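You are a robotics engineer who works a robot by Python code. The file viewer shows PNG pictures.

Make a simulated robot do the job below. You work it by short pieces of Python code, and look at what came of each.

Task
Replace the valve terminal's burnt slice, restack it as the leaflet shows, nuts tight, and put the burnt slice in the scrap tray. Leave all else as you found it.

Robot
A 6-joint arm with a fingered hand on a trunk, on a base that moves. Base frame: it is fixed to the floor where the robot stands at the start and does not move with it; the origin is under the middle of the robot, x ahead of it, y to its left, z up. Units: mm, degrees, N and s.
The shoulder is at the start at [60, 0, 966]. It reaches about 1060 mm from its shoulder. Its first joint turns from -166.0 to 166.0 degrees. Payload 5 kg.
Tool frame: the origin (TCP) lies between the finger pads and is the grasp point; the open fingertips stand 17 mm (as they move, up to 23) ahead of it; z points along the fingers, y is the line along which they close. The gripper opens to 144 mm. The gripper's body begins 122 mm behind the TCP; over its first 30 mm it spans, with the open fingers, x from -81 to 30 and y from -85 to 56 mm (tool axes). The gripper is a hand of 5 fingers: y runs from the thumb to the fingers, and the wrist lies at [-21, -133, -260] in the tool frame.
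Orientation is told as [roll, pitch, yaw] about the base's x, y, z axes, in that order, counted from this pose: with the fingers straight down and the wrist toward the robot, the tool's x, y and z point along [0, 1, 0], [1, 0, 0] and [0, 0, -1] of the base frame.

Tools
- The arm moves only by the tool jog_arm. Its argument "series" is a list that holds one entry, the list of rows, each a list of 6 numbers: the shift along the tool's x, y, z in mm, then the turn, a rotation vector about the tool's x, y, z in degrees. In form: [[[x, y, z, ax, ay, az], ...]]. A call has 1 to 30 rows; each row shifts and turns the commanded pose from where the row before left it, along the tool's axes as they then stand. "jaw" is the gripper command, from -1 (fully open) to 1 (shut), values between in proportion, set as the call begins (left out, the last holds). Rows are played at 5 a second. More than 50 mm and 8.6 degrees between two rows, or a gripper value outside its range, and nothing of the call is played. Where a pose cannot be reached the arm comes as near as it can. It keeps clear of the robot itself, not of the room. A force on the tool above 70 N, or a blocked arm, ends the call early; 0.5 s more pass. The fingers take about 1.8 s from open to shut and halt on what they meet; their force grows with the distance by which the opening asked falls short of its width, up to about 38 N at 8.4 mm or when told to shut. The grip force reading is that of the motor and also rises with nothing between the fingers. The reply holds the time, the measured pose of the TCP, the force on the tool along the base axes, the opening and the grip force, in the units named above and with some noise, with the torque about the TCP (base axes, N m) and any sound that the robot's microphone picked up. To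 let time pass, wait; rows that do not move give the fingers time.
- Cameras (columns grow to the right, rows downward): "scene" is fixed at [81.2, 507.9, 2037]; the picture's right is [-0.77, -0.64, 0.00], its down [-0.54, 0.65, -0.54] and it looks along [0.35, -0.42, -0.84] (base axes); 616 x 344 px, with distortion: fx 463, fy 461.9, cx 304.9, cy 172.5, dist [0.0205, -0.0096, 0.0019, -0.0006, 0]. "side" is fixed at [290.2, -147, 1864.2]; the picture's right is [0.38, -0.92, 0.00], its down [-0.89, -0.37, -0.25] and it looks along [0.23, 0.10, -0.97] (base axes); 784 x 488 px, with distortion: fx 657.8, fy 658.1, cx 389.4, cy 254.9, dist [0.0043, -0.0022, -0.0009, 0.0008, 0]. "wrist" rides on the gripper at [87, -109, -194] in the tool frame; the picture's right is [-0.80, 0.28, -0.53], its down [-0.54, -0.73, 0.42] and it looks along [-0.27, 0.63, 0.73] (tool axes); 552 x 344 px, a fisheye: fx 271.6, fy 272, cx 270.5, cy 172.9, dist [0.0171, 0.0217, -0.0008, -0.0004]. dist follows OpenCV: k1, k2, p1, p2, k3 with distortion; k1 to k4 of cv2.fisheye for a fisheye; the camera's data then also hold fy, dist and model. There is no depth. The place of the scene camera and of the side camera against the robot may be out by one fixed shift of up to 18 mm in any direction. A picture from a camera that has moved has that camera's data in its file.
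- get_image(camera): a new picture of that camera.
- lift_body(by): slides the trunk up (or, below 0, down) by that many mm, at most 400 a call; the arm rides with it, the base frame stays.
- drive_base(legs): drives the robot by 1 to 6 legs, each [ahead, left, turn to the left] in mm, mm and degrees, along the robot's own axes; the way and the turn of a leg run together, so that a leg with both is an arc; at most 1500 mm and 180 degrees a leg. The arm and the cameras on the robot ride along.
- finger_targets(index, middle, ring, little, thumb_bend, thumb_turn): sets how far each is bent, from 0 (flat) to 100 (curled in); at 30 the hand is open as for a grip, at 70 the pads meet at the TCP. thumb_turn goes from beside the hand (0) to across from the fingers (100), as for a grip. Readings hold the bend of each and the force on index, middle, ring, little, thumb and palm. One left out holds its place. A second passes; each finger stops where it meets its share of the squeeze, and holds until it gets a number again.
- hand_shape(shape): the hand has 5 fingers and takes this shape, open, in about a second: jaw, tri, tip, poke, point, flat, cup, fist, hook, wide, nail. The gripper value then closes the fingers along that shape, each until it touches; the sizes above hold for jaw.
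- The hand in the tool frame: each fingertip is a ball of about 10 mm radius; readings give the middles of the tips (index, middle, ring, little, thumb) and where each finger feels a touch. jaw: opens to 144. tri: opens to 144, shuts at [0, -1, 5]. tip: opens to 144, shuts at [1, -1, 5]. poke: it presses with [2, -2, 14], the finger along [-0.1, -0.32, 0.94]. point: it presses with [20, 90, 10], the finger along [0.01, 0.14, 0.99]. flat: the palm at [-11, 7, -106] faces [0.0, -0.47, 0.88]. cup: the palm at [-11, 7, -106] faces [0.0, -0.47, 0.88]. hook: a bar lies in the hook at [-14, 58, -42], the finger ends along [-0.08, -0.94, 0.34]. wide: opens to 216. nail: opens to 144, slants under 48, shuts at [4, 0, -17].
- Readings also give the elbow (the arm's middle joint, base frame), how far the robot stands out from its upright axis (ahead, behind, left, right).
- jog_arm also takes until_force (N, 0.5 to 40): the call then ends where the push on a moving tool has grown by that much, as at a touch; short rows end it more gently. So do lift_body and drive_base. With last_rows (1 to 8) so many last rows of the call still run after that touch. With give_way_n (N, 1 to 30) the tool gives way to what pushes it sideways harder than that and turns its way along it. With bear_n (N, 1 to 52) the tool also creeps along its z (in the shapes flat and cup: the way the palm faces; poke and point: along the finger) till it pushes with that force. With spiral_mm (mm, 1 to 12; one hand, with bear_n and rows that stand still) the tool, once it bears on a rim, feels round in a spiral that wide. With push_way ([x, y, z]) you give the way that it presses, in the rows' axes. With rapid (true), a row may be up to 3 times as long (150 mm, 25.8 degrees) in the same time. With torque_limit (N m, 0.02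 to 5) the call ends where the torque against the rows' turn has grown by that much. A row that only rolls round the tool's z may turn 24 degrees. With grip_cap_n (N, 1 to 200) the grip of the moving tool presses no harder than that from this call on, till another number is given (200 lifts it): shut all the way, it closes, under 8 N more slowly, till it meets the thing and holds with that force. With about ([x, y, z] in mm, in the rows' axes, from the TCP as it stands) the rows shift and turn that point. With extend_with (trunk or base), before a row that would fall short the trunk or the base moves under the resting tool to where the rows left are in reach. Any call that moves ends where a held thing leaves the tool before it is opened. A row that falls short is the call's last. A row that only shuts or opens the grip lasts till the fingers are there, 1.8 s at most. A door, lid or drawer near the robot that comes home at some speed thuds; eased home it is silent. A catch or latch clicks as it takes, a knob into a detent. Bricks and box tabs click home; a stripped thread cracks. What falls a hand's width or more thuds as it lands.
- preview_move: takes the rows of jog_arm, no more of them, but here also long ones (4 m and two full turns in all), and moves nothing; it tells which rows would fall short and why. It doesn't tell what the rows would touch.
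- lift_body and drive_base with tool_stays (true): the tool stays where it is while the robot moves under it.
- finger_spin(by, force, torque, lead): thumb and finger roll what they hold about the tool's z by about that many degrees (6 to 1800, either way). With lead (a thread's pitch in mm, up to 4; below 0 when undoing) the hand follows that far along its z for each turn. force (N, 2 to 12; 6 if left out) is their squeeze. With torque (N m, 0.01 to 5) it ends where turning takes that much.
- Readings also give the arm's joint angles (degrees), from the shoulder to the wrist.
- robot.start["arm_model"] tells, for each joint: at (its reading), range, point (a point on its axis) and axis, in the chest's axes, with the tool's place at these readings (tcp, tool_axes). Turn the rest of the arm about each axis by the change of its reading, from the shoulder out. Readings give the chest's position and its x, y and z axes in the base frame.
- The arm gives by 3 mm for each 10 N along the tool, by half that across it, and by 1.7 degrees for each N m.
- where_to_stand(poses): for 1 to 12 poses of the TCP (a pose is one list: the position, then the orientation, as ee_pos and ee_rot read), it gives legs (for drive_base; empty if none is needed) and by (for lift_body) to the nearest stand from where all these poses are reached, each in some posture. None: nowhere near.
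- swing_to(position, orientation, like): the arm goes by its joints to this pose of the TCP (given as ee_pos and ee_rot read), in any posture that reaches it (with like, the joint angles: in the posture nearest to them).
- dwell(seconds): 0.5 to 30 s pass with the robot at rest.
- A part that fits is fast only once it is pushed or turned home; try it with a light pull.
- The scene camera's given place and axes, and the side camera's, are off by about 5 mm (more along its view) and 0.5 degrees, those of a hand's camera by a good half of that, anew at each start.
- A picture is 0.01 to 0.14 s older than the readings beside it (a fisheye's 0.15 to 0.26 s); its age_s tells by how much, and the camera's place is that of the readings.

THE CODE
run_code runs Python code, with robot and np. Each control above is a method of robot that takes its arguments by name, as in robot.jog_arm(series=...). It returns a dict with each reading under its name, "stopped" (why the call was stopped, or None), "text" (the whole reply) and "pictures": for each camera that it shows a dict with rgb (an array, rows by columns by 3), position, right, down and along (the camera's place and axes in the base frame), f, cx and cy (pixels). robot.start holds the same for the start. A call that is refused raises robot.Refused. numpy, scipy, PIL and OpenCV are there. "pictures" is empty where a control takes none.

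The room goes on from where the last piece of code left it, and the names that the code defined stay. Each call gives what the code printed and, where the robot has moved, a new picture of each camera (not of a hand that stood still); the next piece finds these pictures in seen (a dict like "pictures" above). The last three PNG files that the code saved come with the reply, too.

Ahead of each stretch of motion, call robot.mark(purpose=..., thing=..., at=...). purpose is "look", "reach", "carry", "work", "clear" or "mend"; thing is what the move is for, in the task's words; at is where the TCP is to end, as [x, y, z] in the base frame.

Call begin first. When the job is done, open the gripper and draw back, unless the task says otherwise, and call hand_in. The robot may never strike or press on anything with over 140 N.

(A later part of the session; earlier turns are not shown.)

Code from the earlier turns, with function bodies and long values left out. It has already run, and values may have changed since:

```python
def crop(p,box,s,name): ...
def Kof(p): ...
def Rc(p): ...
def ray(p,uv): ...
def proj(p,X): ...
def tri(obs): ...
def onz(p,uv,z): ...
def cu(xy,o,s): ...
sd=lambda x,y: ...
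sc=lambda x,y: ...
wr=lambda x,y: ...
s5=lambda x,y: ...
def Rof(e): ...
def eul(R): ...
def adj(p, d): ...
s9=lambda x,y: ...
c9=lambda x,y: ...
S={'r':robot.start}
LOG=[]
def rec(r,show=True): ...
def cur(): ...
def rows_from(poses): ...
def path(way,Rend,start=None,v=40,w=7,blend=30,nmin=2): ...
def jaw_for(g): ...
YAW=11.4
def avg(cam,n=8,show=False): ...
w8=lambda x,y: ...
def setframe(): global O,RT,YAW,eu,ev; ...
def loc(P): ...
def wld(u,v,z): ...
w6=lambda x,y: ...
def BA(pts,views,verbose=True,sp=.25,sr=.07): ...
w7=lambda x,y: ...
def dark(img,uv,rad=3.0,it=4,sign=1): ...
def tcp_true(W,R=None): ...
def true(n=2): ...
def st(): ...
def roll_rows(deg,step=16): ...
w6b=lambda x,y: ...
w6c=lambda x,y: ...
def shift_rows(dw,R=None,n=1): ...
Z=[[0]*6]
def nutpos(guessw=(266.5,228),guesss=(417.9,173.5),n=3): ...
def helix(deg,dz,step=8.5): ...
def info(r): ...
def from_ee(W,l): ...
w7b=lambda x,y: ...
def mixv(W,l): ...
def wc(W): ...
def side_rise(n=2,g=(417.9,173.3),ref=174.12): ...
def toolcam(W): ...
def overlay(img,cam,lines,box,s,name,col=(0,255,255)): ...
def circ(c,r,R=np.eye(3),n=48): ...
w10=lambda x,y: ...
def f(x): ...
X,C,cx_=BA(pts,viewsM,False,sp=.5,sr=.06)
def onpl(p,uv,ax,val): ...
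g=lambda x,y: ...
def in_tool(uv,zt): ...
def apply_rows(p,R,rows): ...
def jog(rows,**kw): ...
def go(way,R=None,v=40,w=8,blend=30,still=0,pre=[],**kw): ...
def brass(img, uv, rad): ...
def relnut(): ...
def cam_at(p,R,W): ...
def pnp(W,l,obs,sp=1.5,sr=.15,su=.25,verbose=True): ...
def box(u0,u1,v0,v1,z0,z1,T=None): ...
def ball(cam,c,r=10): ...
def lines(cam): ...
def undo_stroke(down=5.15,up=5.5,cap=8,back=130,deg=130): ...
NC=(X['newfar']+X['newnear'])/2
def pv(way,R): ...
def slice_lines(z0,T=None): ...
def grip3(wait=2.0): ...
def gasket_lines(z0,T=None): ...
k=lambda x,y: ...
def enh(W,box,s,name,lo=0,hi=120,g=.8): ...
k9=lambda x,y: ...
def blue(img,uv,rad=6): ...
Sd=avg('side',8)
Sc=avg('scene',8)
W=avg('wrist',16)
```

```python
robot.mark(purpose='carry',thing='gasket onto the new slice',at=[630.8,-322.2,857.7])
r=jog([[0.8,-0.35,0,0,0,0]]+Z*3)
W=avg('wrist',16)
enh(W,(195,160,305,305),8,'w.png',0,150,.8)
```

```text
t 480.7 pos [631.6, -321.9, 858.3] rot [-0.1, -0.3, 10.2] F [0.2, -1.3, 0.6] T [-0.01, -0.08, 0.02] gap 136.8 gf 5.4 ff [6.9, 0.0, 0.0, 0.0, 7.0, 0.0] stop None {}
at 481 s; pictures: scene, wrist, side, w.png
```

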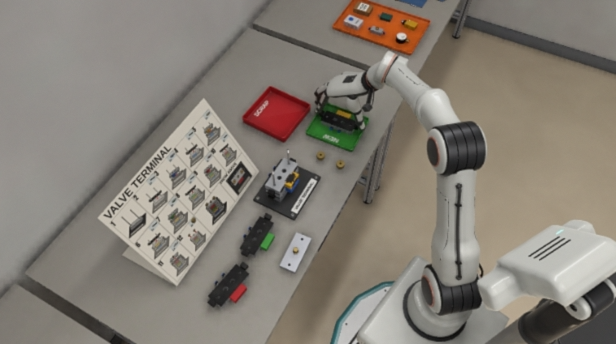

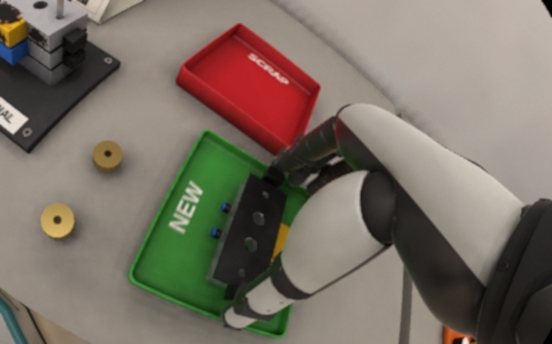

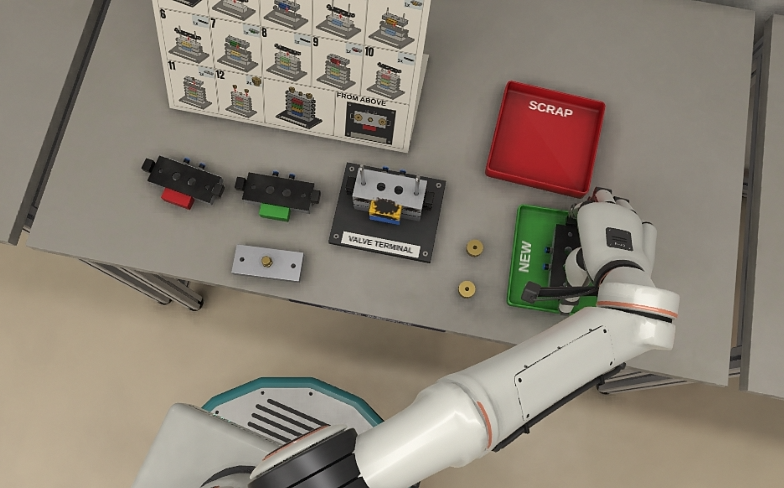

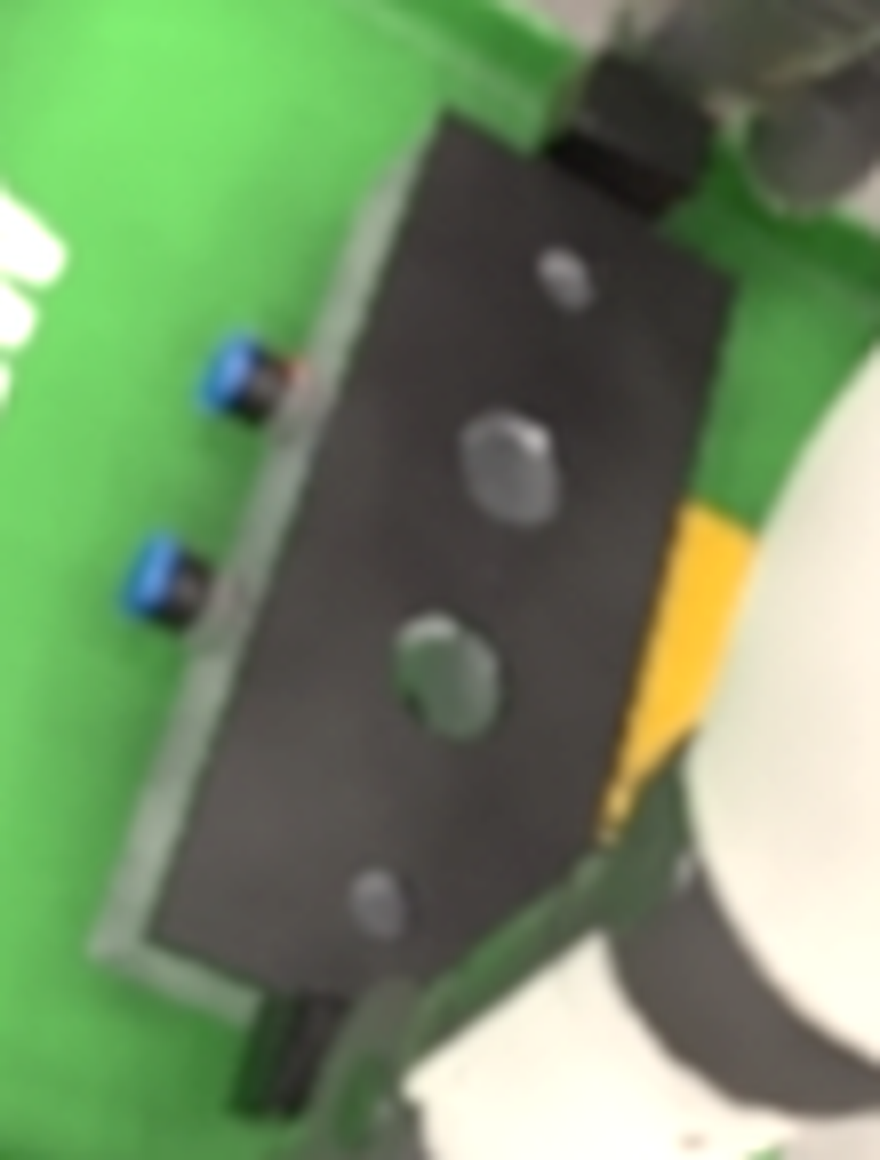

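```python
r=jog([[0.0,-0.6,0.2,0,0,0]]+Z*3)
W=avg('wrist',16)
enh(W,(195,160,305,305),8,'w.png',0,150,.8)
```

```text
t 481.6 pos [631.1, -322.3, 858.4] rot [-0.2, -0.1, 10.3] F [0.0, -0.1, 0.6] T [0.03, -0.02, -0.01] gap 136.8 gf 6.0 ff [7.0, 0.0, 0.0, 0.1, 6.9, 0.1] stop None {}
at 482 s; pictures: scene, wrist, side, w.png
```

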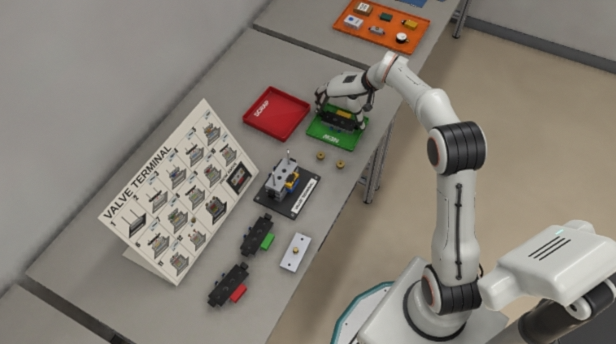

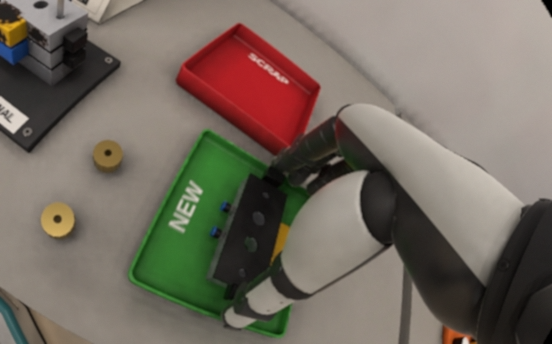

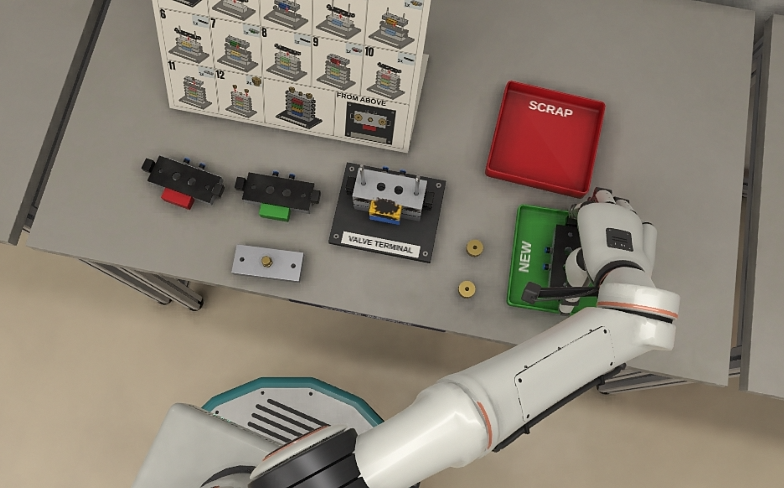

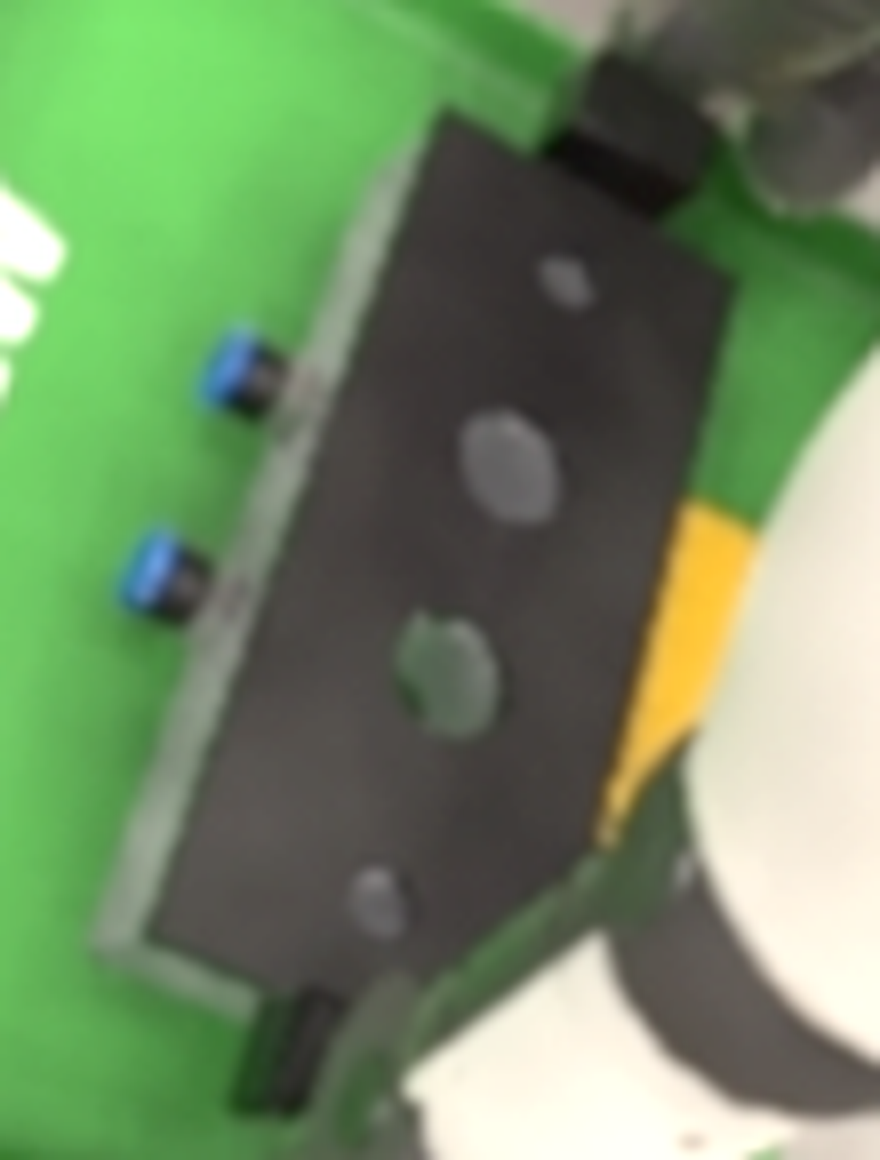

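```python
jw=lambda g: 1-2*g/216
RY=Rof([0,0,YAW])
robot.mark(purpose='clear',thing='gasket',at=[631,-322,900])
r=jog(Z*3,jaw=jw(160))
W1=avg('wrist',8); enh(W1,(195,160,305,305),8,'w.png',0,150,.8)
print(r['fingertips'])
for l in LOG:
    if l.get('shape')=='jaw' and abs(l['finger_gap']-98)<3: print(l['time'],l['ee_pos'],l['finger_gap'],l['fingertips'],l['bend'])
```

```text
t 483.8 pos [631.1, -322.4, 858.2] rot [-0.2, -0.1, 10.3] F [-0.3, 1.0, -0.8] T [-0.01, 0.0, 0.0] gap 160.0 gf 0.0 ff [0.0, 0.1, 0.1, 0.1, 0.0, 0.0] stop None {}
[[8.5, 89.4, 0.1], [-15.8, 90.5, 1.6], [-39.0, 90.5, -3.7], [-61.3, 87.4, -32.1], [0.5, -90.8, -2.0]]
419.4 [610.3, -12.6, 933.5] 98.3 [[9.1, 58.5, 5.2], [-16.4, 59.4, 5.1], [-39.4, 60.2, 0.2], [-61.5, 61.2, -17.9], [-0.9, -60.2, 3.9]] [43.0, 43.0, 43.0, 43.0, 43.0, 99.0]
435.1 [515.1, 323.1, 867.0] 96.6 [[9.5, 58.7, 5.1], [-16.1, 57.7, 6.4], [-38.2, 59.2, -0.3], [-60.4, 59.4, -17.6], [-0.4, -61.6, 4.4]] [43.0, 43.0, 43.0, 45.0, 43.0, 99.0]
439.8 [610.3, -14.3, 917.0] 96.8 [[9.5, 58.7, 5.1], [-15.8, 58.8, 5.9], [-38.2, 59.2, -0.3], [-59.6, 60.3, -16.9], [-0.4, -61.6, 4.4]] [43.0, 43.0, 43.0, 44.0, 43.0, 99.0]
at 484 s; pictures: scene, wrist, side, w.png
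```

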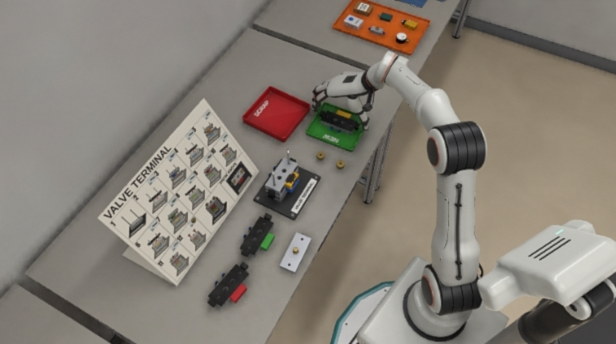

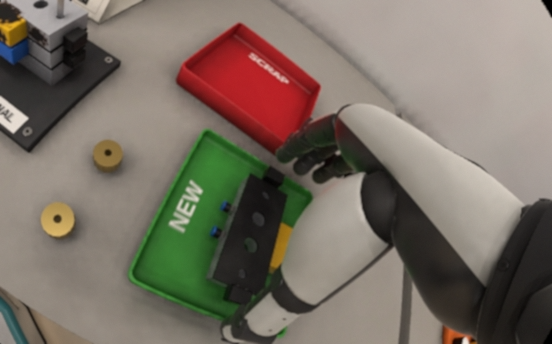

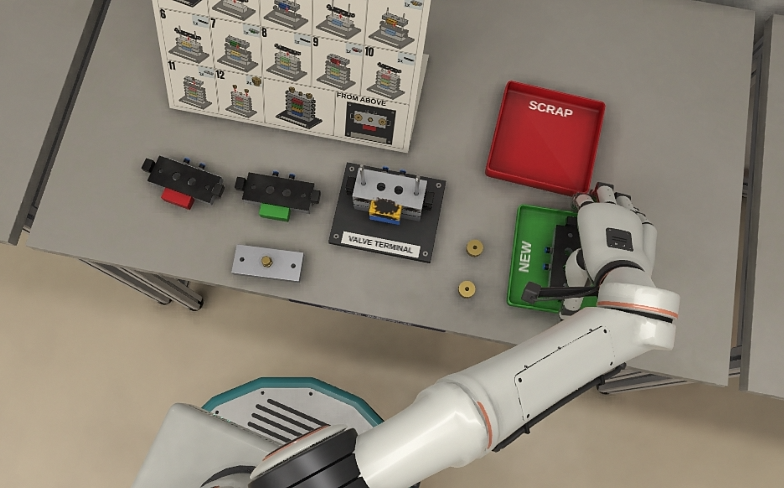

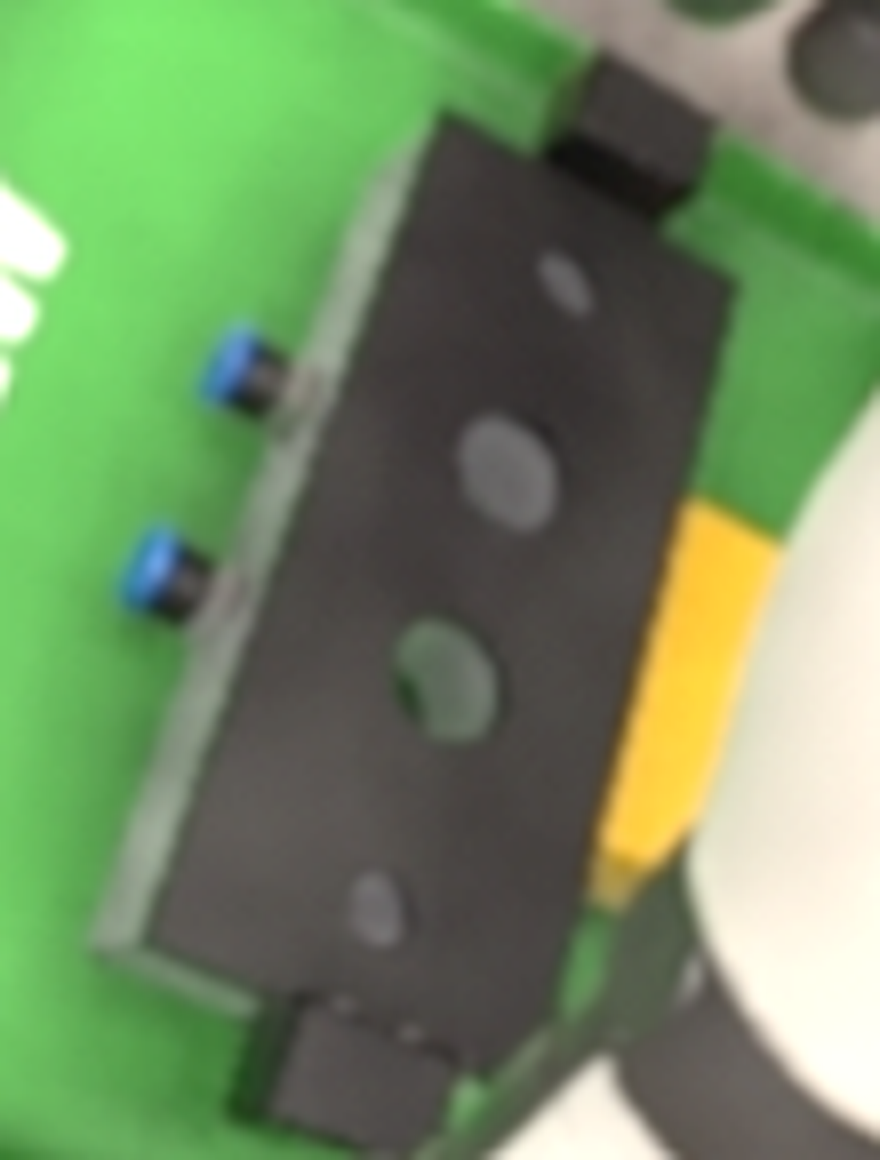

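```python
p,R=S['cmd']
r=go(p+[0,0,40],v=25)
robot.mark(purpose='reach',thing='burnt slice',at=list(map(float,wld(-4,3.5,896))))
r=go([wld(-4,-230,1005),wld(-4,3.5,1005),wld(-4,3.5,945)],RY,v=45,blend=[70,30],still=3,jaw=jw(98))
print(r['fingertips'],r['bend'],loc(cur()[0]))
W=avg('wrist',8); Sd=avg('side',8)
cw=wc(W)
overlay(W,cw,slice_lines(876)+[np.array([wld(0,s*42,895),wld(0,s*42,966.5)]) for s in (1,-1)],(150,100,400,320),4,'w.png')
crop(Sd,(520,190,620,320),8,'s.png')
```

```text
t 484.7 pos [629.3, -321.1, 896.8] rot [-0.3, -0.1, 10.3] F [1.3, 0.3, 0.2] T [-0.03, 0.05, -0.02] gap 160.0 gf 0.0 ff [0.1, 0.1, 0.0, 0.0, 0.0, 0.0] stop None {}
t 488.6 pos [608.8, -12.7, 943.1] rot [-0.4, 0.0, 11.5] F [0.6, -0.4, 0.0] T [0.01, 0.0, -0.01] gap 99.3 gf 0.0 ff [0.1, 0.1, 0.0, 0.0, 0.1, 0.1] stop None {}
[[9.2, 59.2, 6.9], [-14.5, 59.2, 6.2], [-39.0, 59.3, 0.1], [-60.8, 63.5, -19.0], [-0.8, -60.1, 5.5]] [43.0, 43.0, 43.0, 43.0, 42.0, 99.0] [ -4.48   4.5  943.1 ]
at 489 s; pictures: scene, wrist, side, w.png, s.png
```

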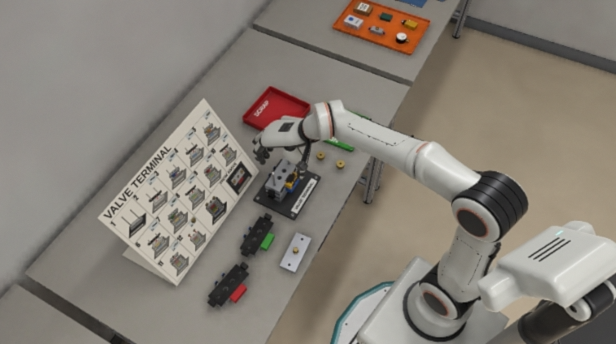

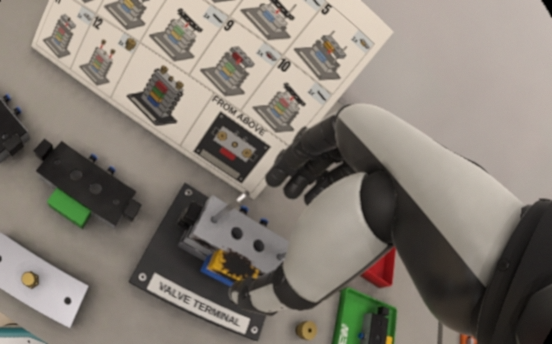

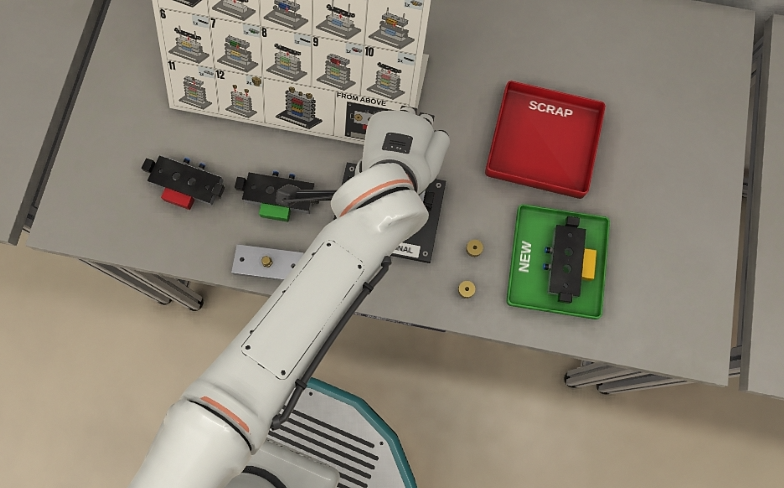

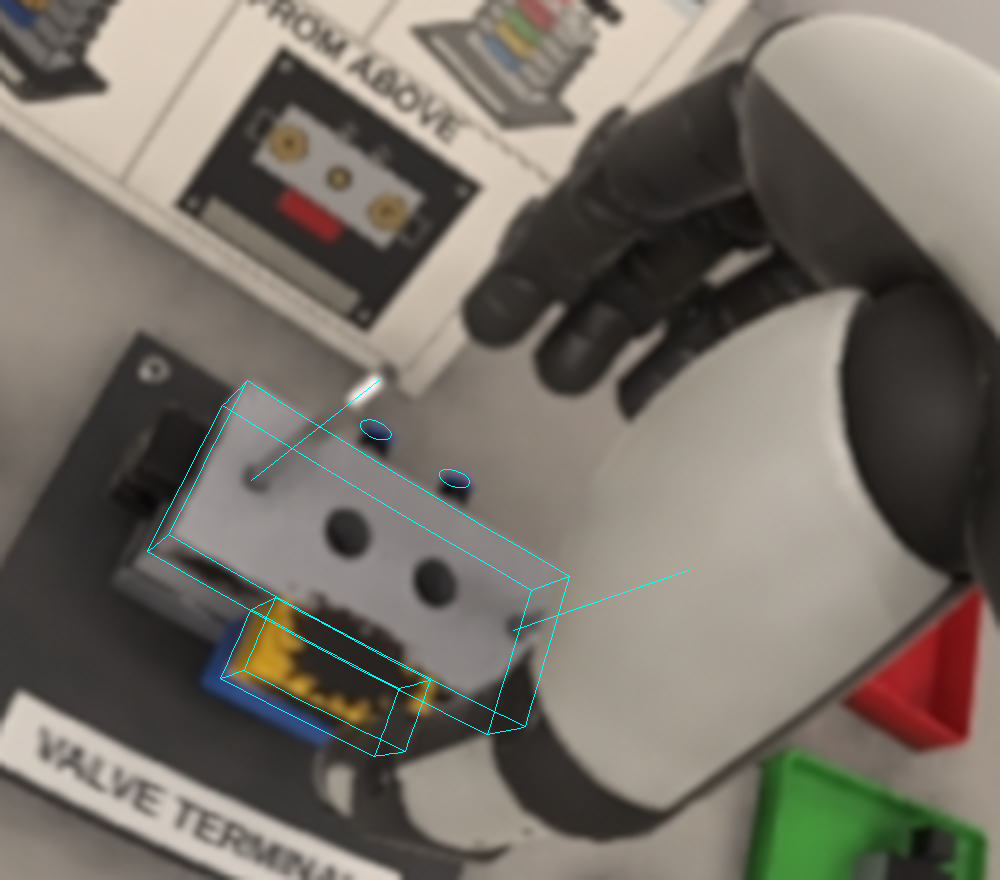

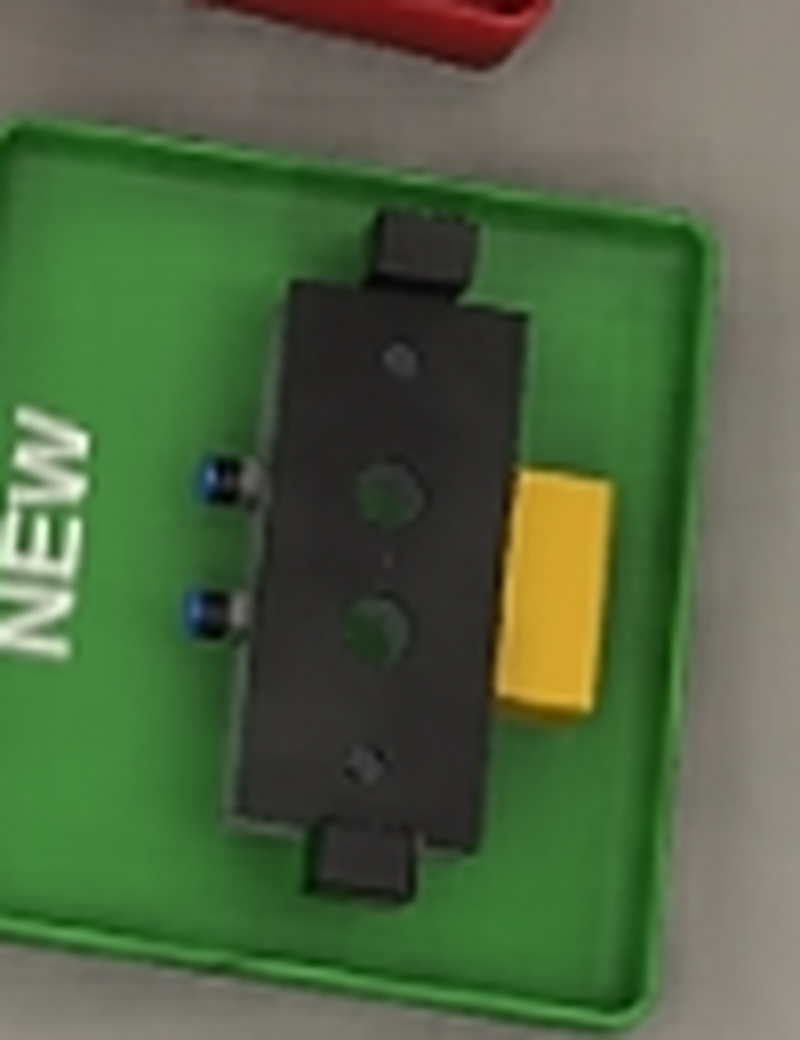

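```python
r=go(wld(-4,3.0,896),RY,v=8,still=2,until_force=8,grip_cap_n=12)
print(loc(cur()[0]))
if not r['stopped']:
    r=grip3()
W=avg('wrist',8); cw=wc(W)
overlay(W,cw,slice_lines(876),(150,100,400,320),4,'w.png')
```

```text
t 491.4 pos [611.2, -14.2, 894.2] rot [-0.4, 0.0, 11.5] F [0.4, 0.1, -0.1] T [0.0, 0.01, 0.0] gap 99.3 gf 0.1 ff [0.0, 0.1, 0.0, 0.0, 0.0, 0.0] stop None {}
[ -2.42   2.55 894.2 ]
t 492.7 pos [607.9, -14.1, 897.6] rot [-0.2, 0.2, 11.5] F [-8.7, -0.9, 10.5] T [0.02, 0.05, -0.07] gap 78.8 gf 0.1 ff [0.1, 0.1, 0.0, 0.0, 0.1, 0.0] stop None {}
t 494.7 pos [610.4, -14.4, 896.4] rot [-0.3, 0.2, 11.6] F [-0.3, 0.7, 5.6] T [-0.03, 0.09, -0.01] gap 76.4 gf 9.2 ff [4.6, 4.7, 0.1, 0.0, 9.4, 0.1] stop None {}
    mF [-2.73, -0.15, 5.52] tips [11.8, 45.7, 9.6] [-2.2, -44.8, 9.3] touch [[11.8, 40.5, 10.1], [-18.1, 40.1, 11.2], None, None, [-1.7, -38.8, 8.8]]
    TCP [ -3.24   2.51 896.4 ] touches [array([ 37.17,  14.41, 886.1 ]), array([ 36.89, -15.49, 885.16]), array([-42.07,   0.62, 887.74])]
at 495 s; pictures: scene, wrist, side, w.png
```

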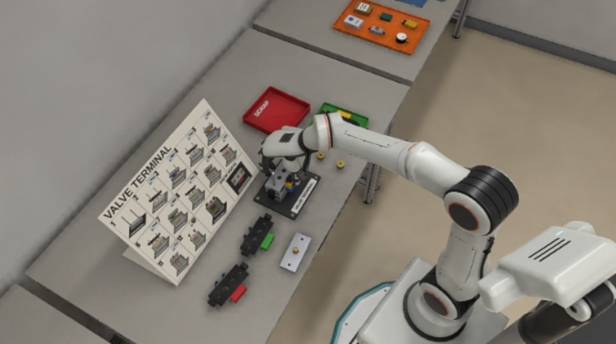

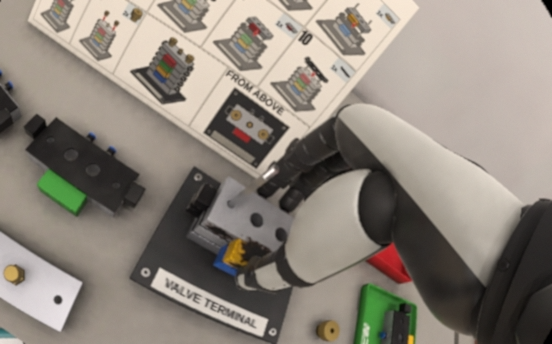

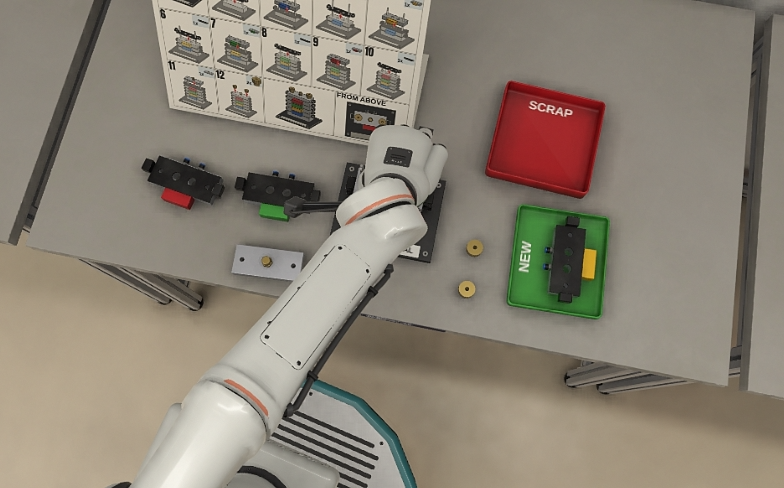

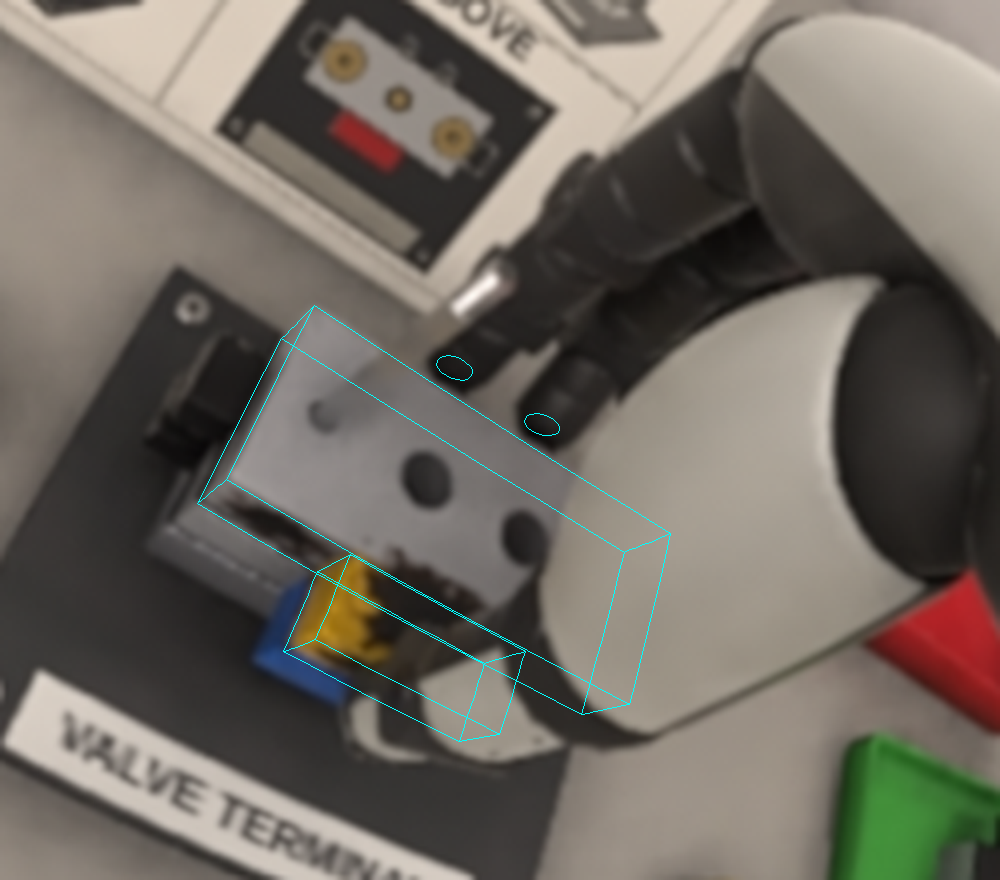

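```python
robot.mark(purpose='carry',thing='burnt slice',at=list(map(float,wld(-3.5,2.7,1000))))
p,R=cur()
r=jog(shift_rows(wld(-3.5,2.7,1000)-p,R,21)+Z*3,until_force=14); info(r); print(loc(cur()[0]))
WB=avg('wrist',8); LB=LOG[-1]; cw=wc(WB)
overlay(WB,cw,slice_lines(980)+[np.array([wld(0,s*42,876),wld(0,s*42,966.5)]) for s in (1,-1)],(150,100,400,320),4,'w.png')
Sd=avg('side',8)
crop(Sd,(470,70,630,330),4,'s.png')
```

```text
t 499.7 pos [610.7, -13.8, 998.2] rot [-0.3, 0.1, 11.6] F [-0.4, 0.3, -2.1] T [0.01, -0.03, -0.02] gap 76.4 gf 9.1 ff [4.7, 4.7, 0.0, 0.0, 9.4, 0.0] stop None {}
    mF [-0.09, -0.11, -1.32] tips [10.7, 45.4, 10.2] [-2.2, -44.8, 9.3] touch [[11.6, 39.1, 10.8], [-18.1, 39.5, 10.6], None, None, [-1.6, -40.4, 9.2]]
[ -2.83   3.04 998.2 ]
at 500 s; pictures: scene, wrist, side, w.png, s.png
```

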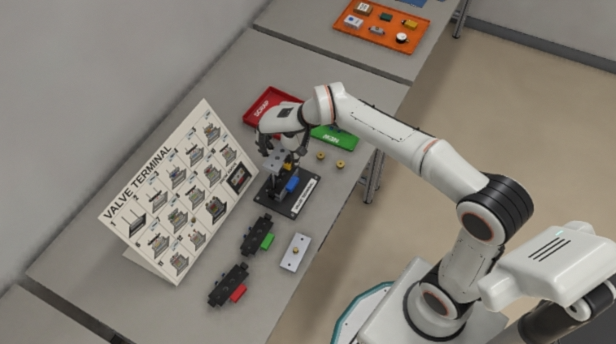

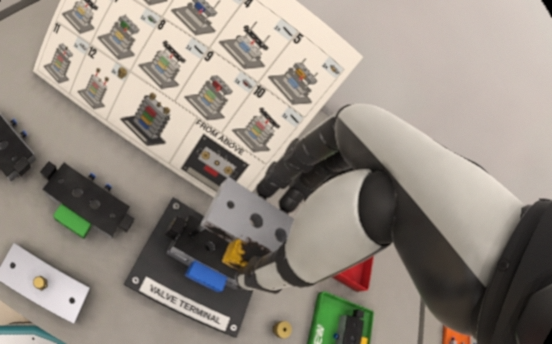

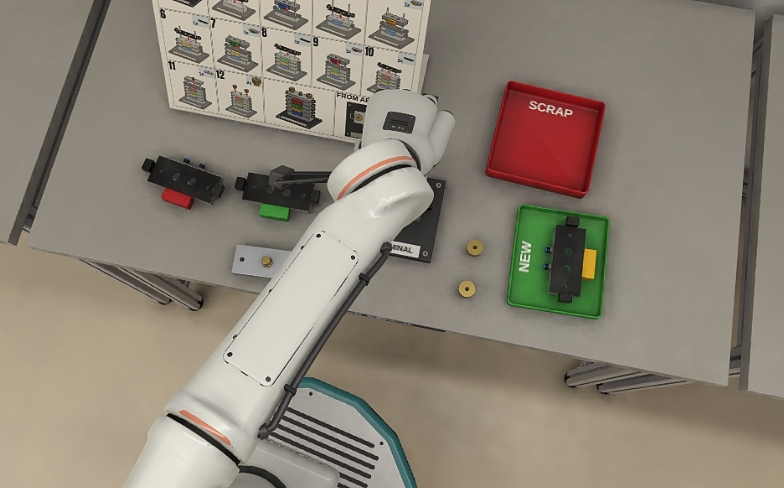

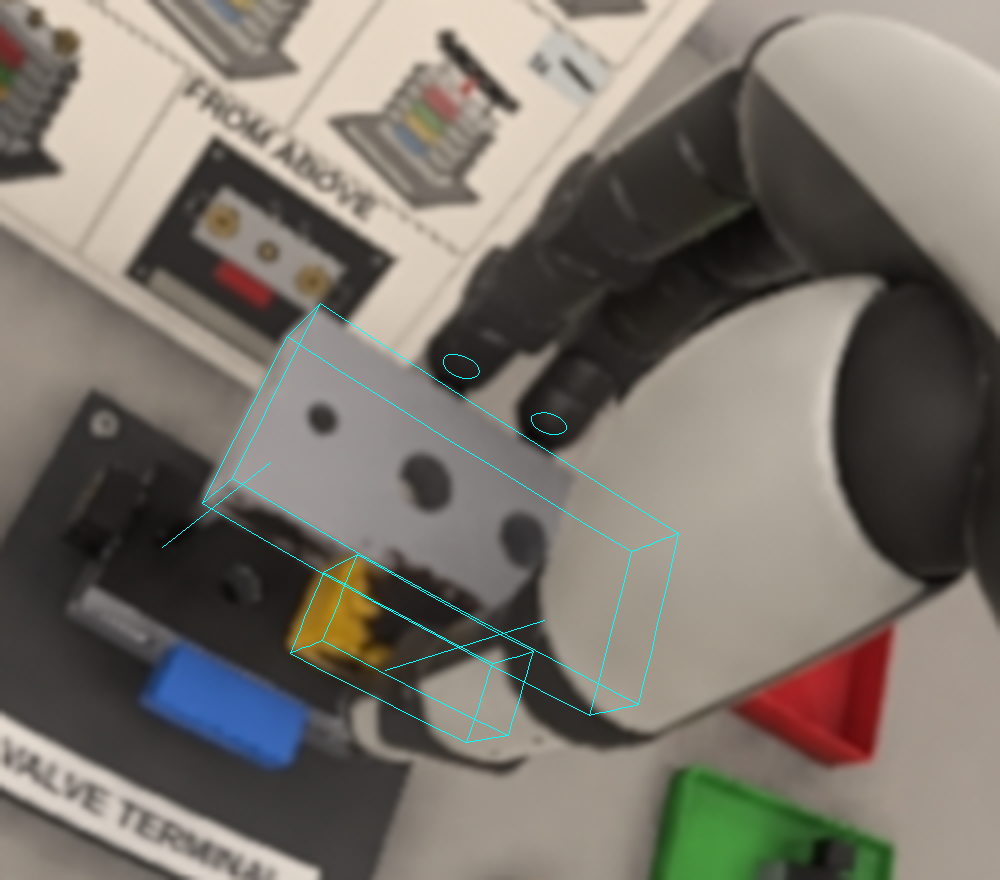

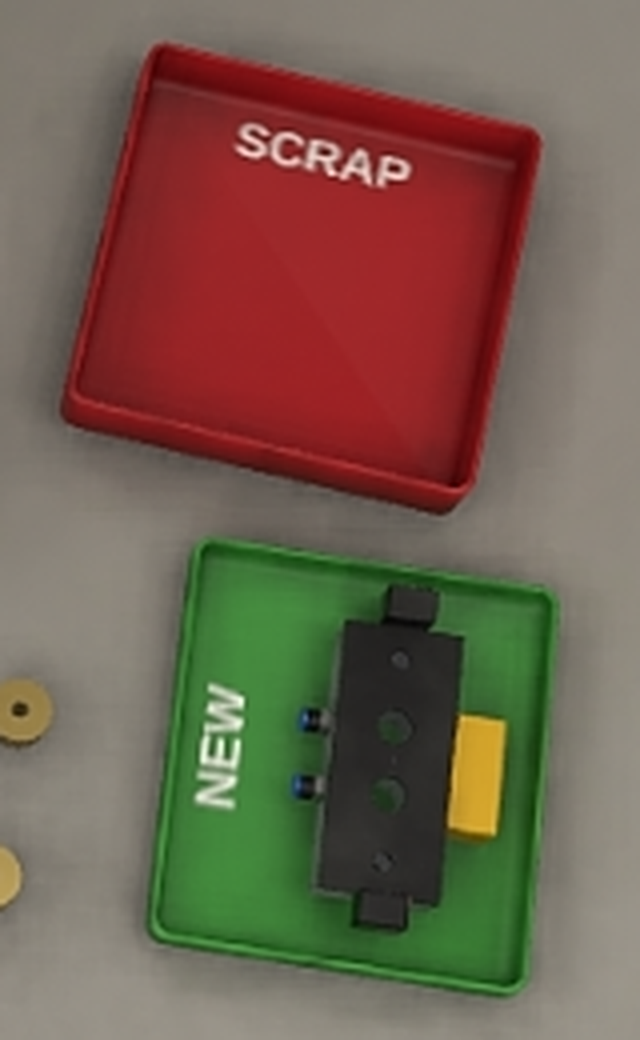

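```python
Q=[onz(C['side'],cu(x,(470,70),4),853) for x in [(153,38),(546,128),(473,497),(62,405)]]
for q in Q: print(q,loc(q))
SC=np.mean(Q,0); print(SC,loc(SC),[np.linalg.norm(Q[i]-Q[i-1]) for i in range(4)],np.degrees(np.arctan2(*(Q[0]-Q[3]+Q[1]-Q[2])[1::-1])))
Sc=avg('scene',8)
rim=np.array(Q+[Q[0]]); 
overlay(Sc,C['scene'],[rim,rim-[0,0,30]],(230,75,390,165),7,'c.png')
G=[onz(C['side'],cu(x,(470,70),4),835) for x in [(195,533),(562,587),(528,1000),(147,940)]]
for q in G: print(q,loc(q))
rim2=np.array(G+[G[0]])
overlay(Sc,C['scene'],[rim,rim-[0,0,30],rim2,rim2-[0,0,12]],(230,75,390,165),7,'c.png')
overlay(WB,cw,[rim,rim-[0,0,30],rim2,rim2-[0,0,12]],(290,240,400,344),8,'w.png')
print(loc(NC))
```

```text
[ 886.34 -120.15  853.  ] [ 246.4  -155.62  853.  ]
[ 910.67 -287.07  853.  ] [ 237.31 -324.05  853.  ]
[ 742.98 -311.14  853.  ] [  68.17 -314.55  853.  ]
[ 715.92 -143.43  853.  ] [  74.74 -144.81  853.  ]
[ 813.98 -215.45  853.  ] [ 156.65 -234.76  853.  ] [np.float64(172.00326004428962), np.float64(168.68144580924752), np.float64(169.4072654990695), np.float64(169.87148567090088)] 7.970885545989809
[ 692.15 -213.57  835.  ] [  37.59 -208.87  835.  ]
[ 728.17 -359.85  835.  ] [  44.04 -359.39  835.  ]
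[ 560.77 -400.43  835.  ] [-128.08 -366.13  835.  ]
[ 525.32 -254.16  835.  ] [-133.97 -215.74  835.  ]
[ -44.78 -298.89  843.6 ]
at 500 s; pictures: c.png, w.png
```

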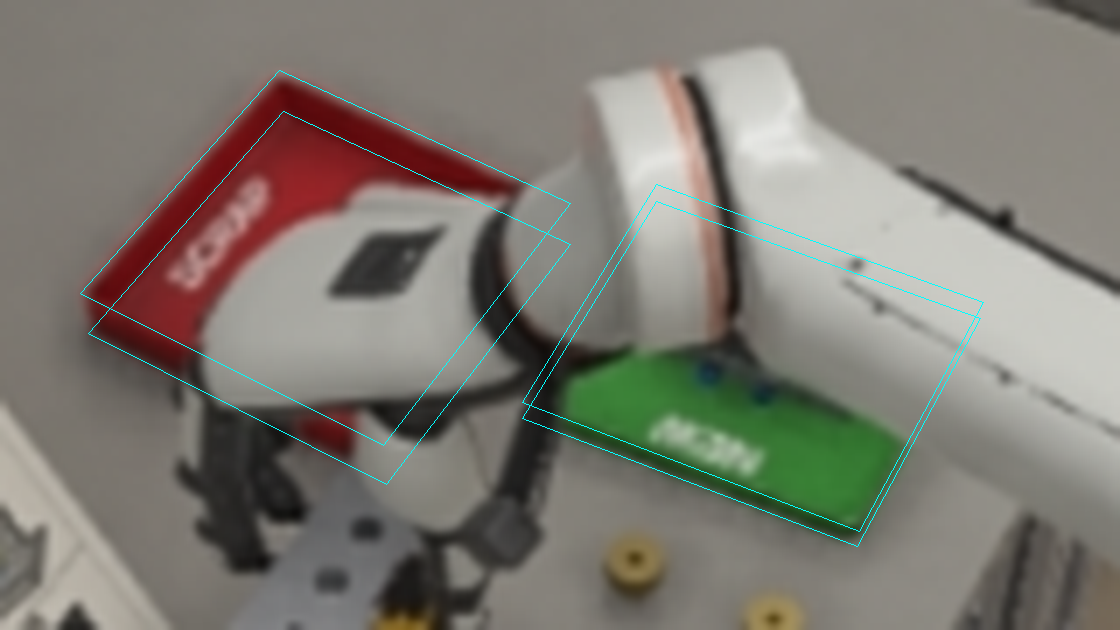

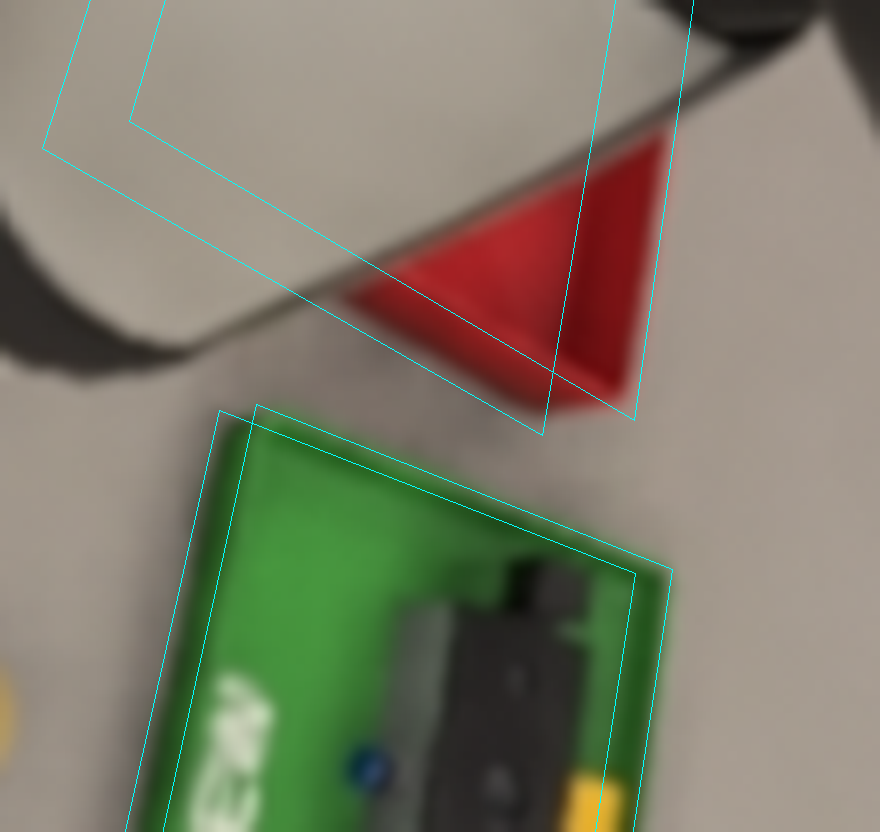

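```python
RS=Rof([0,0,8.0]); ps=SC+RS@[3,0,0]; ps[2]=845
robot.mark(purpose='carry',thing='burnt slice to the scrap tray',at=list(map(float,ps)))
r=go([wld(-3,-130,1004),[ps[0],ps[1],965],[ps[0],ps[1],866]],RS,v=32,blend=[70,50],still=2); info(r)
W=avg('wrist',6); cw=wc(W)
overlay(W,cw,[rim,rim-[0,0,30]],(130,90,430,344),3.5,'w.png')
```

```text
t 504.0 pos [813.7, -213.1, 864.8] rot [0.0, 0.1, 7.9] F [-0.2, -0.2, -1.8] T [0.0, 0.01, 0.02] gap 76.4 gf 9.4 ff [4.7, 4.7, 0.1, 0.1, 9.5, 0.0] stop None {}
    mF [0.38, -0.04, -1.7] tips [10.7, 45.4, 10.2] [-2.2, -44.8, 9.3] touch [[11.5, 41.1, 9.8], [-18.1, 39.9, 10.7], None, None, [-2.4, -39.9, 8.4]]
at 504 s; pictures: scene, wrist, side, w.png
```

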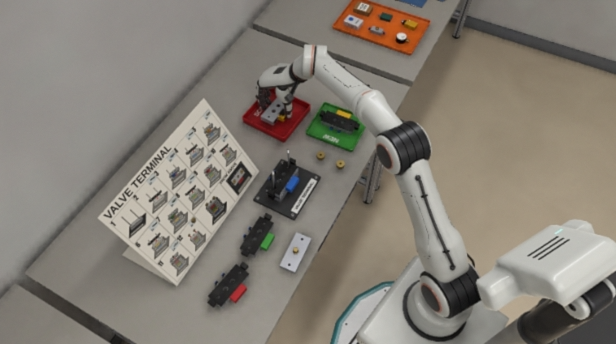

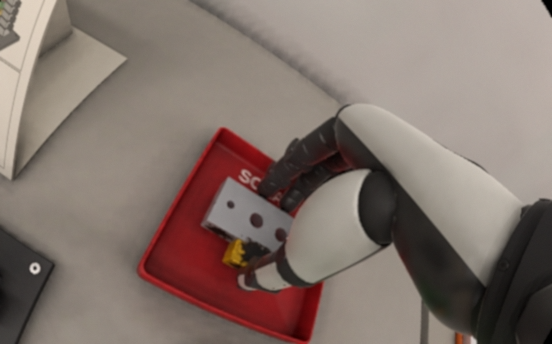

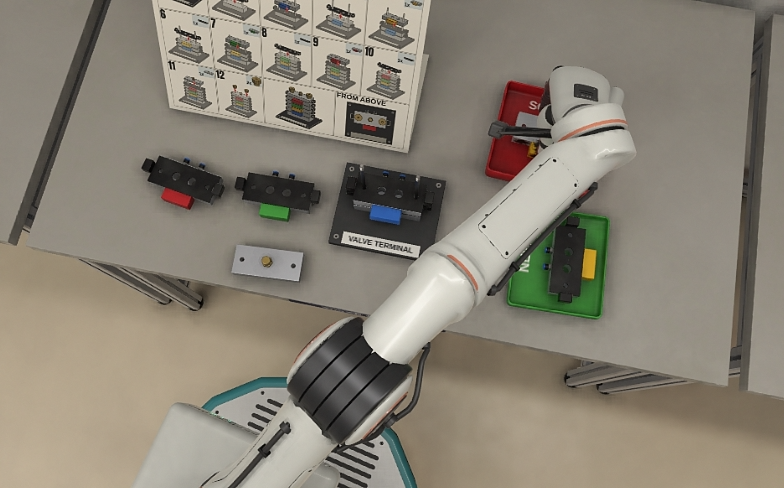

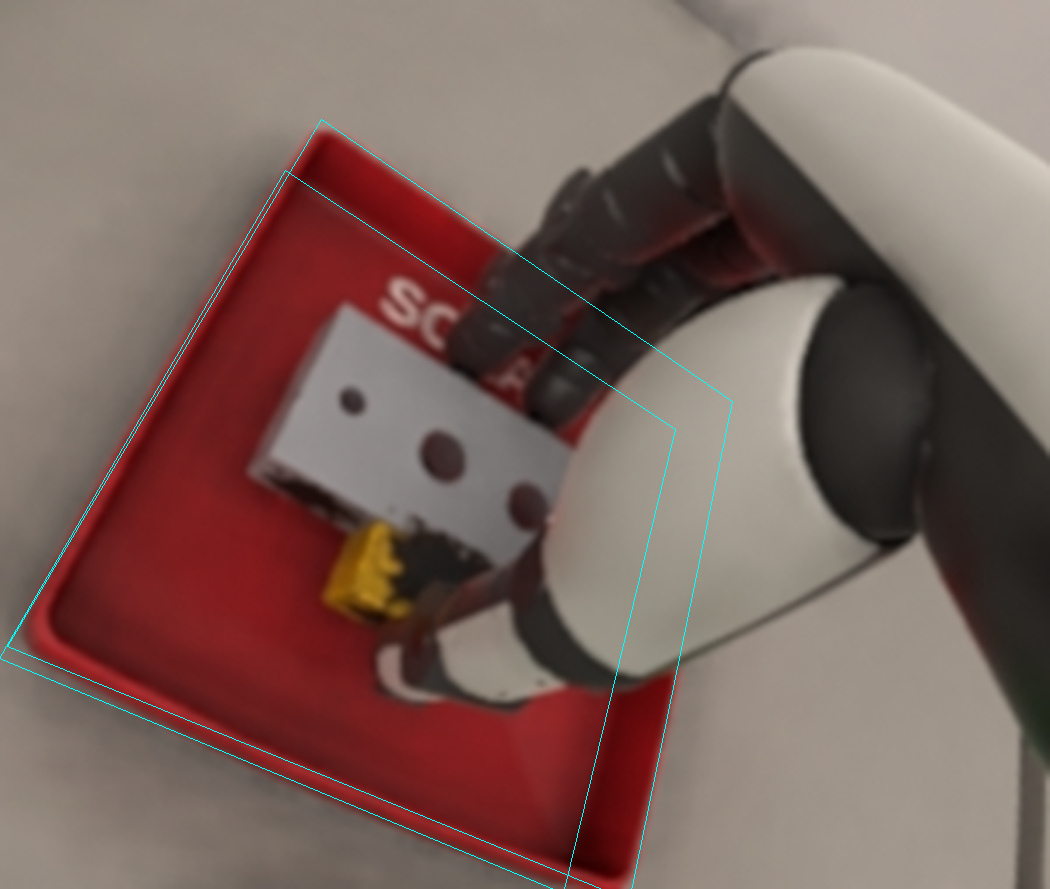

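```python
r=jog(shift_rows([0,0,-14],n=3)+shift_rows([0,0,-10],n=5),until_force=3); info(r)
if r['stopped']:
    robot.mark(purpose='clear',thing='burnt slice',at=[813,-213,900])
    r=rec(robot.finger_targets(index=44,middle=44,thumb_bend=45)); info(r); S['cmd']=cur()
print(r['fingertips'],r['bend'])
```

```text
t 505.8 pos [814.0, -212.0, 847.0] rot [0.0, 0.0, 7.9] F [0.8, 0.4, -0.6] T [0.02, -0.08, 0.01] gap 76.4 gf 9.8 ff [5.1, 5.3, 0.1, 0.0, 9.1, 0.0] stop stopped in row 7: the force on the tool changed by as much as was asked; the commanded pose now lies on the row's line, as far along as the tool got {}
    mF None tips [10.7, 45.4, 10.2] [-2.2, -44.8, 9.3] touch [[11.4, 41.1, 9.2], [-16.1, 42.6, 14.7], None, None, [-1.4, -38.8, 8.9]]
t 506.9 pos [812.3, -212.9, 847.1] rot [0.0, 0.1, 7.9] F [-0.8, -0.4, -0.1] T [0.02, 0.02, -0.01] gap 86.2 gf 0.0 ff [0.0, 0.2, 0.1, 0.1, 0.1, 0.0] stop None {}
    mF [-0.13, -0.16, 0.53] tips [10.7, 52.8, 9.4] [-2.7, -47.1, 8.8] touch None
[[10.7, 52.8, 9.4], [-17.5, 53.6, 10.8], [-39.0, 59.3, 0.1], [-60.8, 63.5, -19.0], [-2.7, -47.1, 8.8]] [43.0, 44.0, 43.0, 43.0, 35.0, 100.0]
at 507 s; pictures: scene, wrist, side
```

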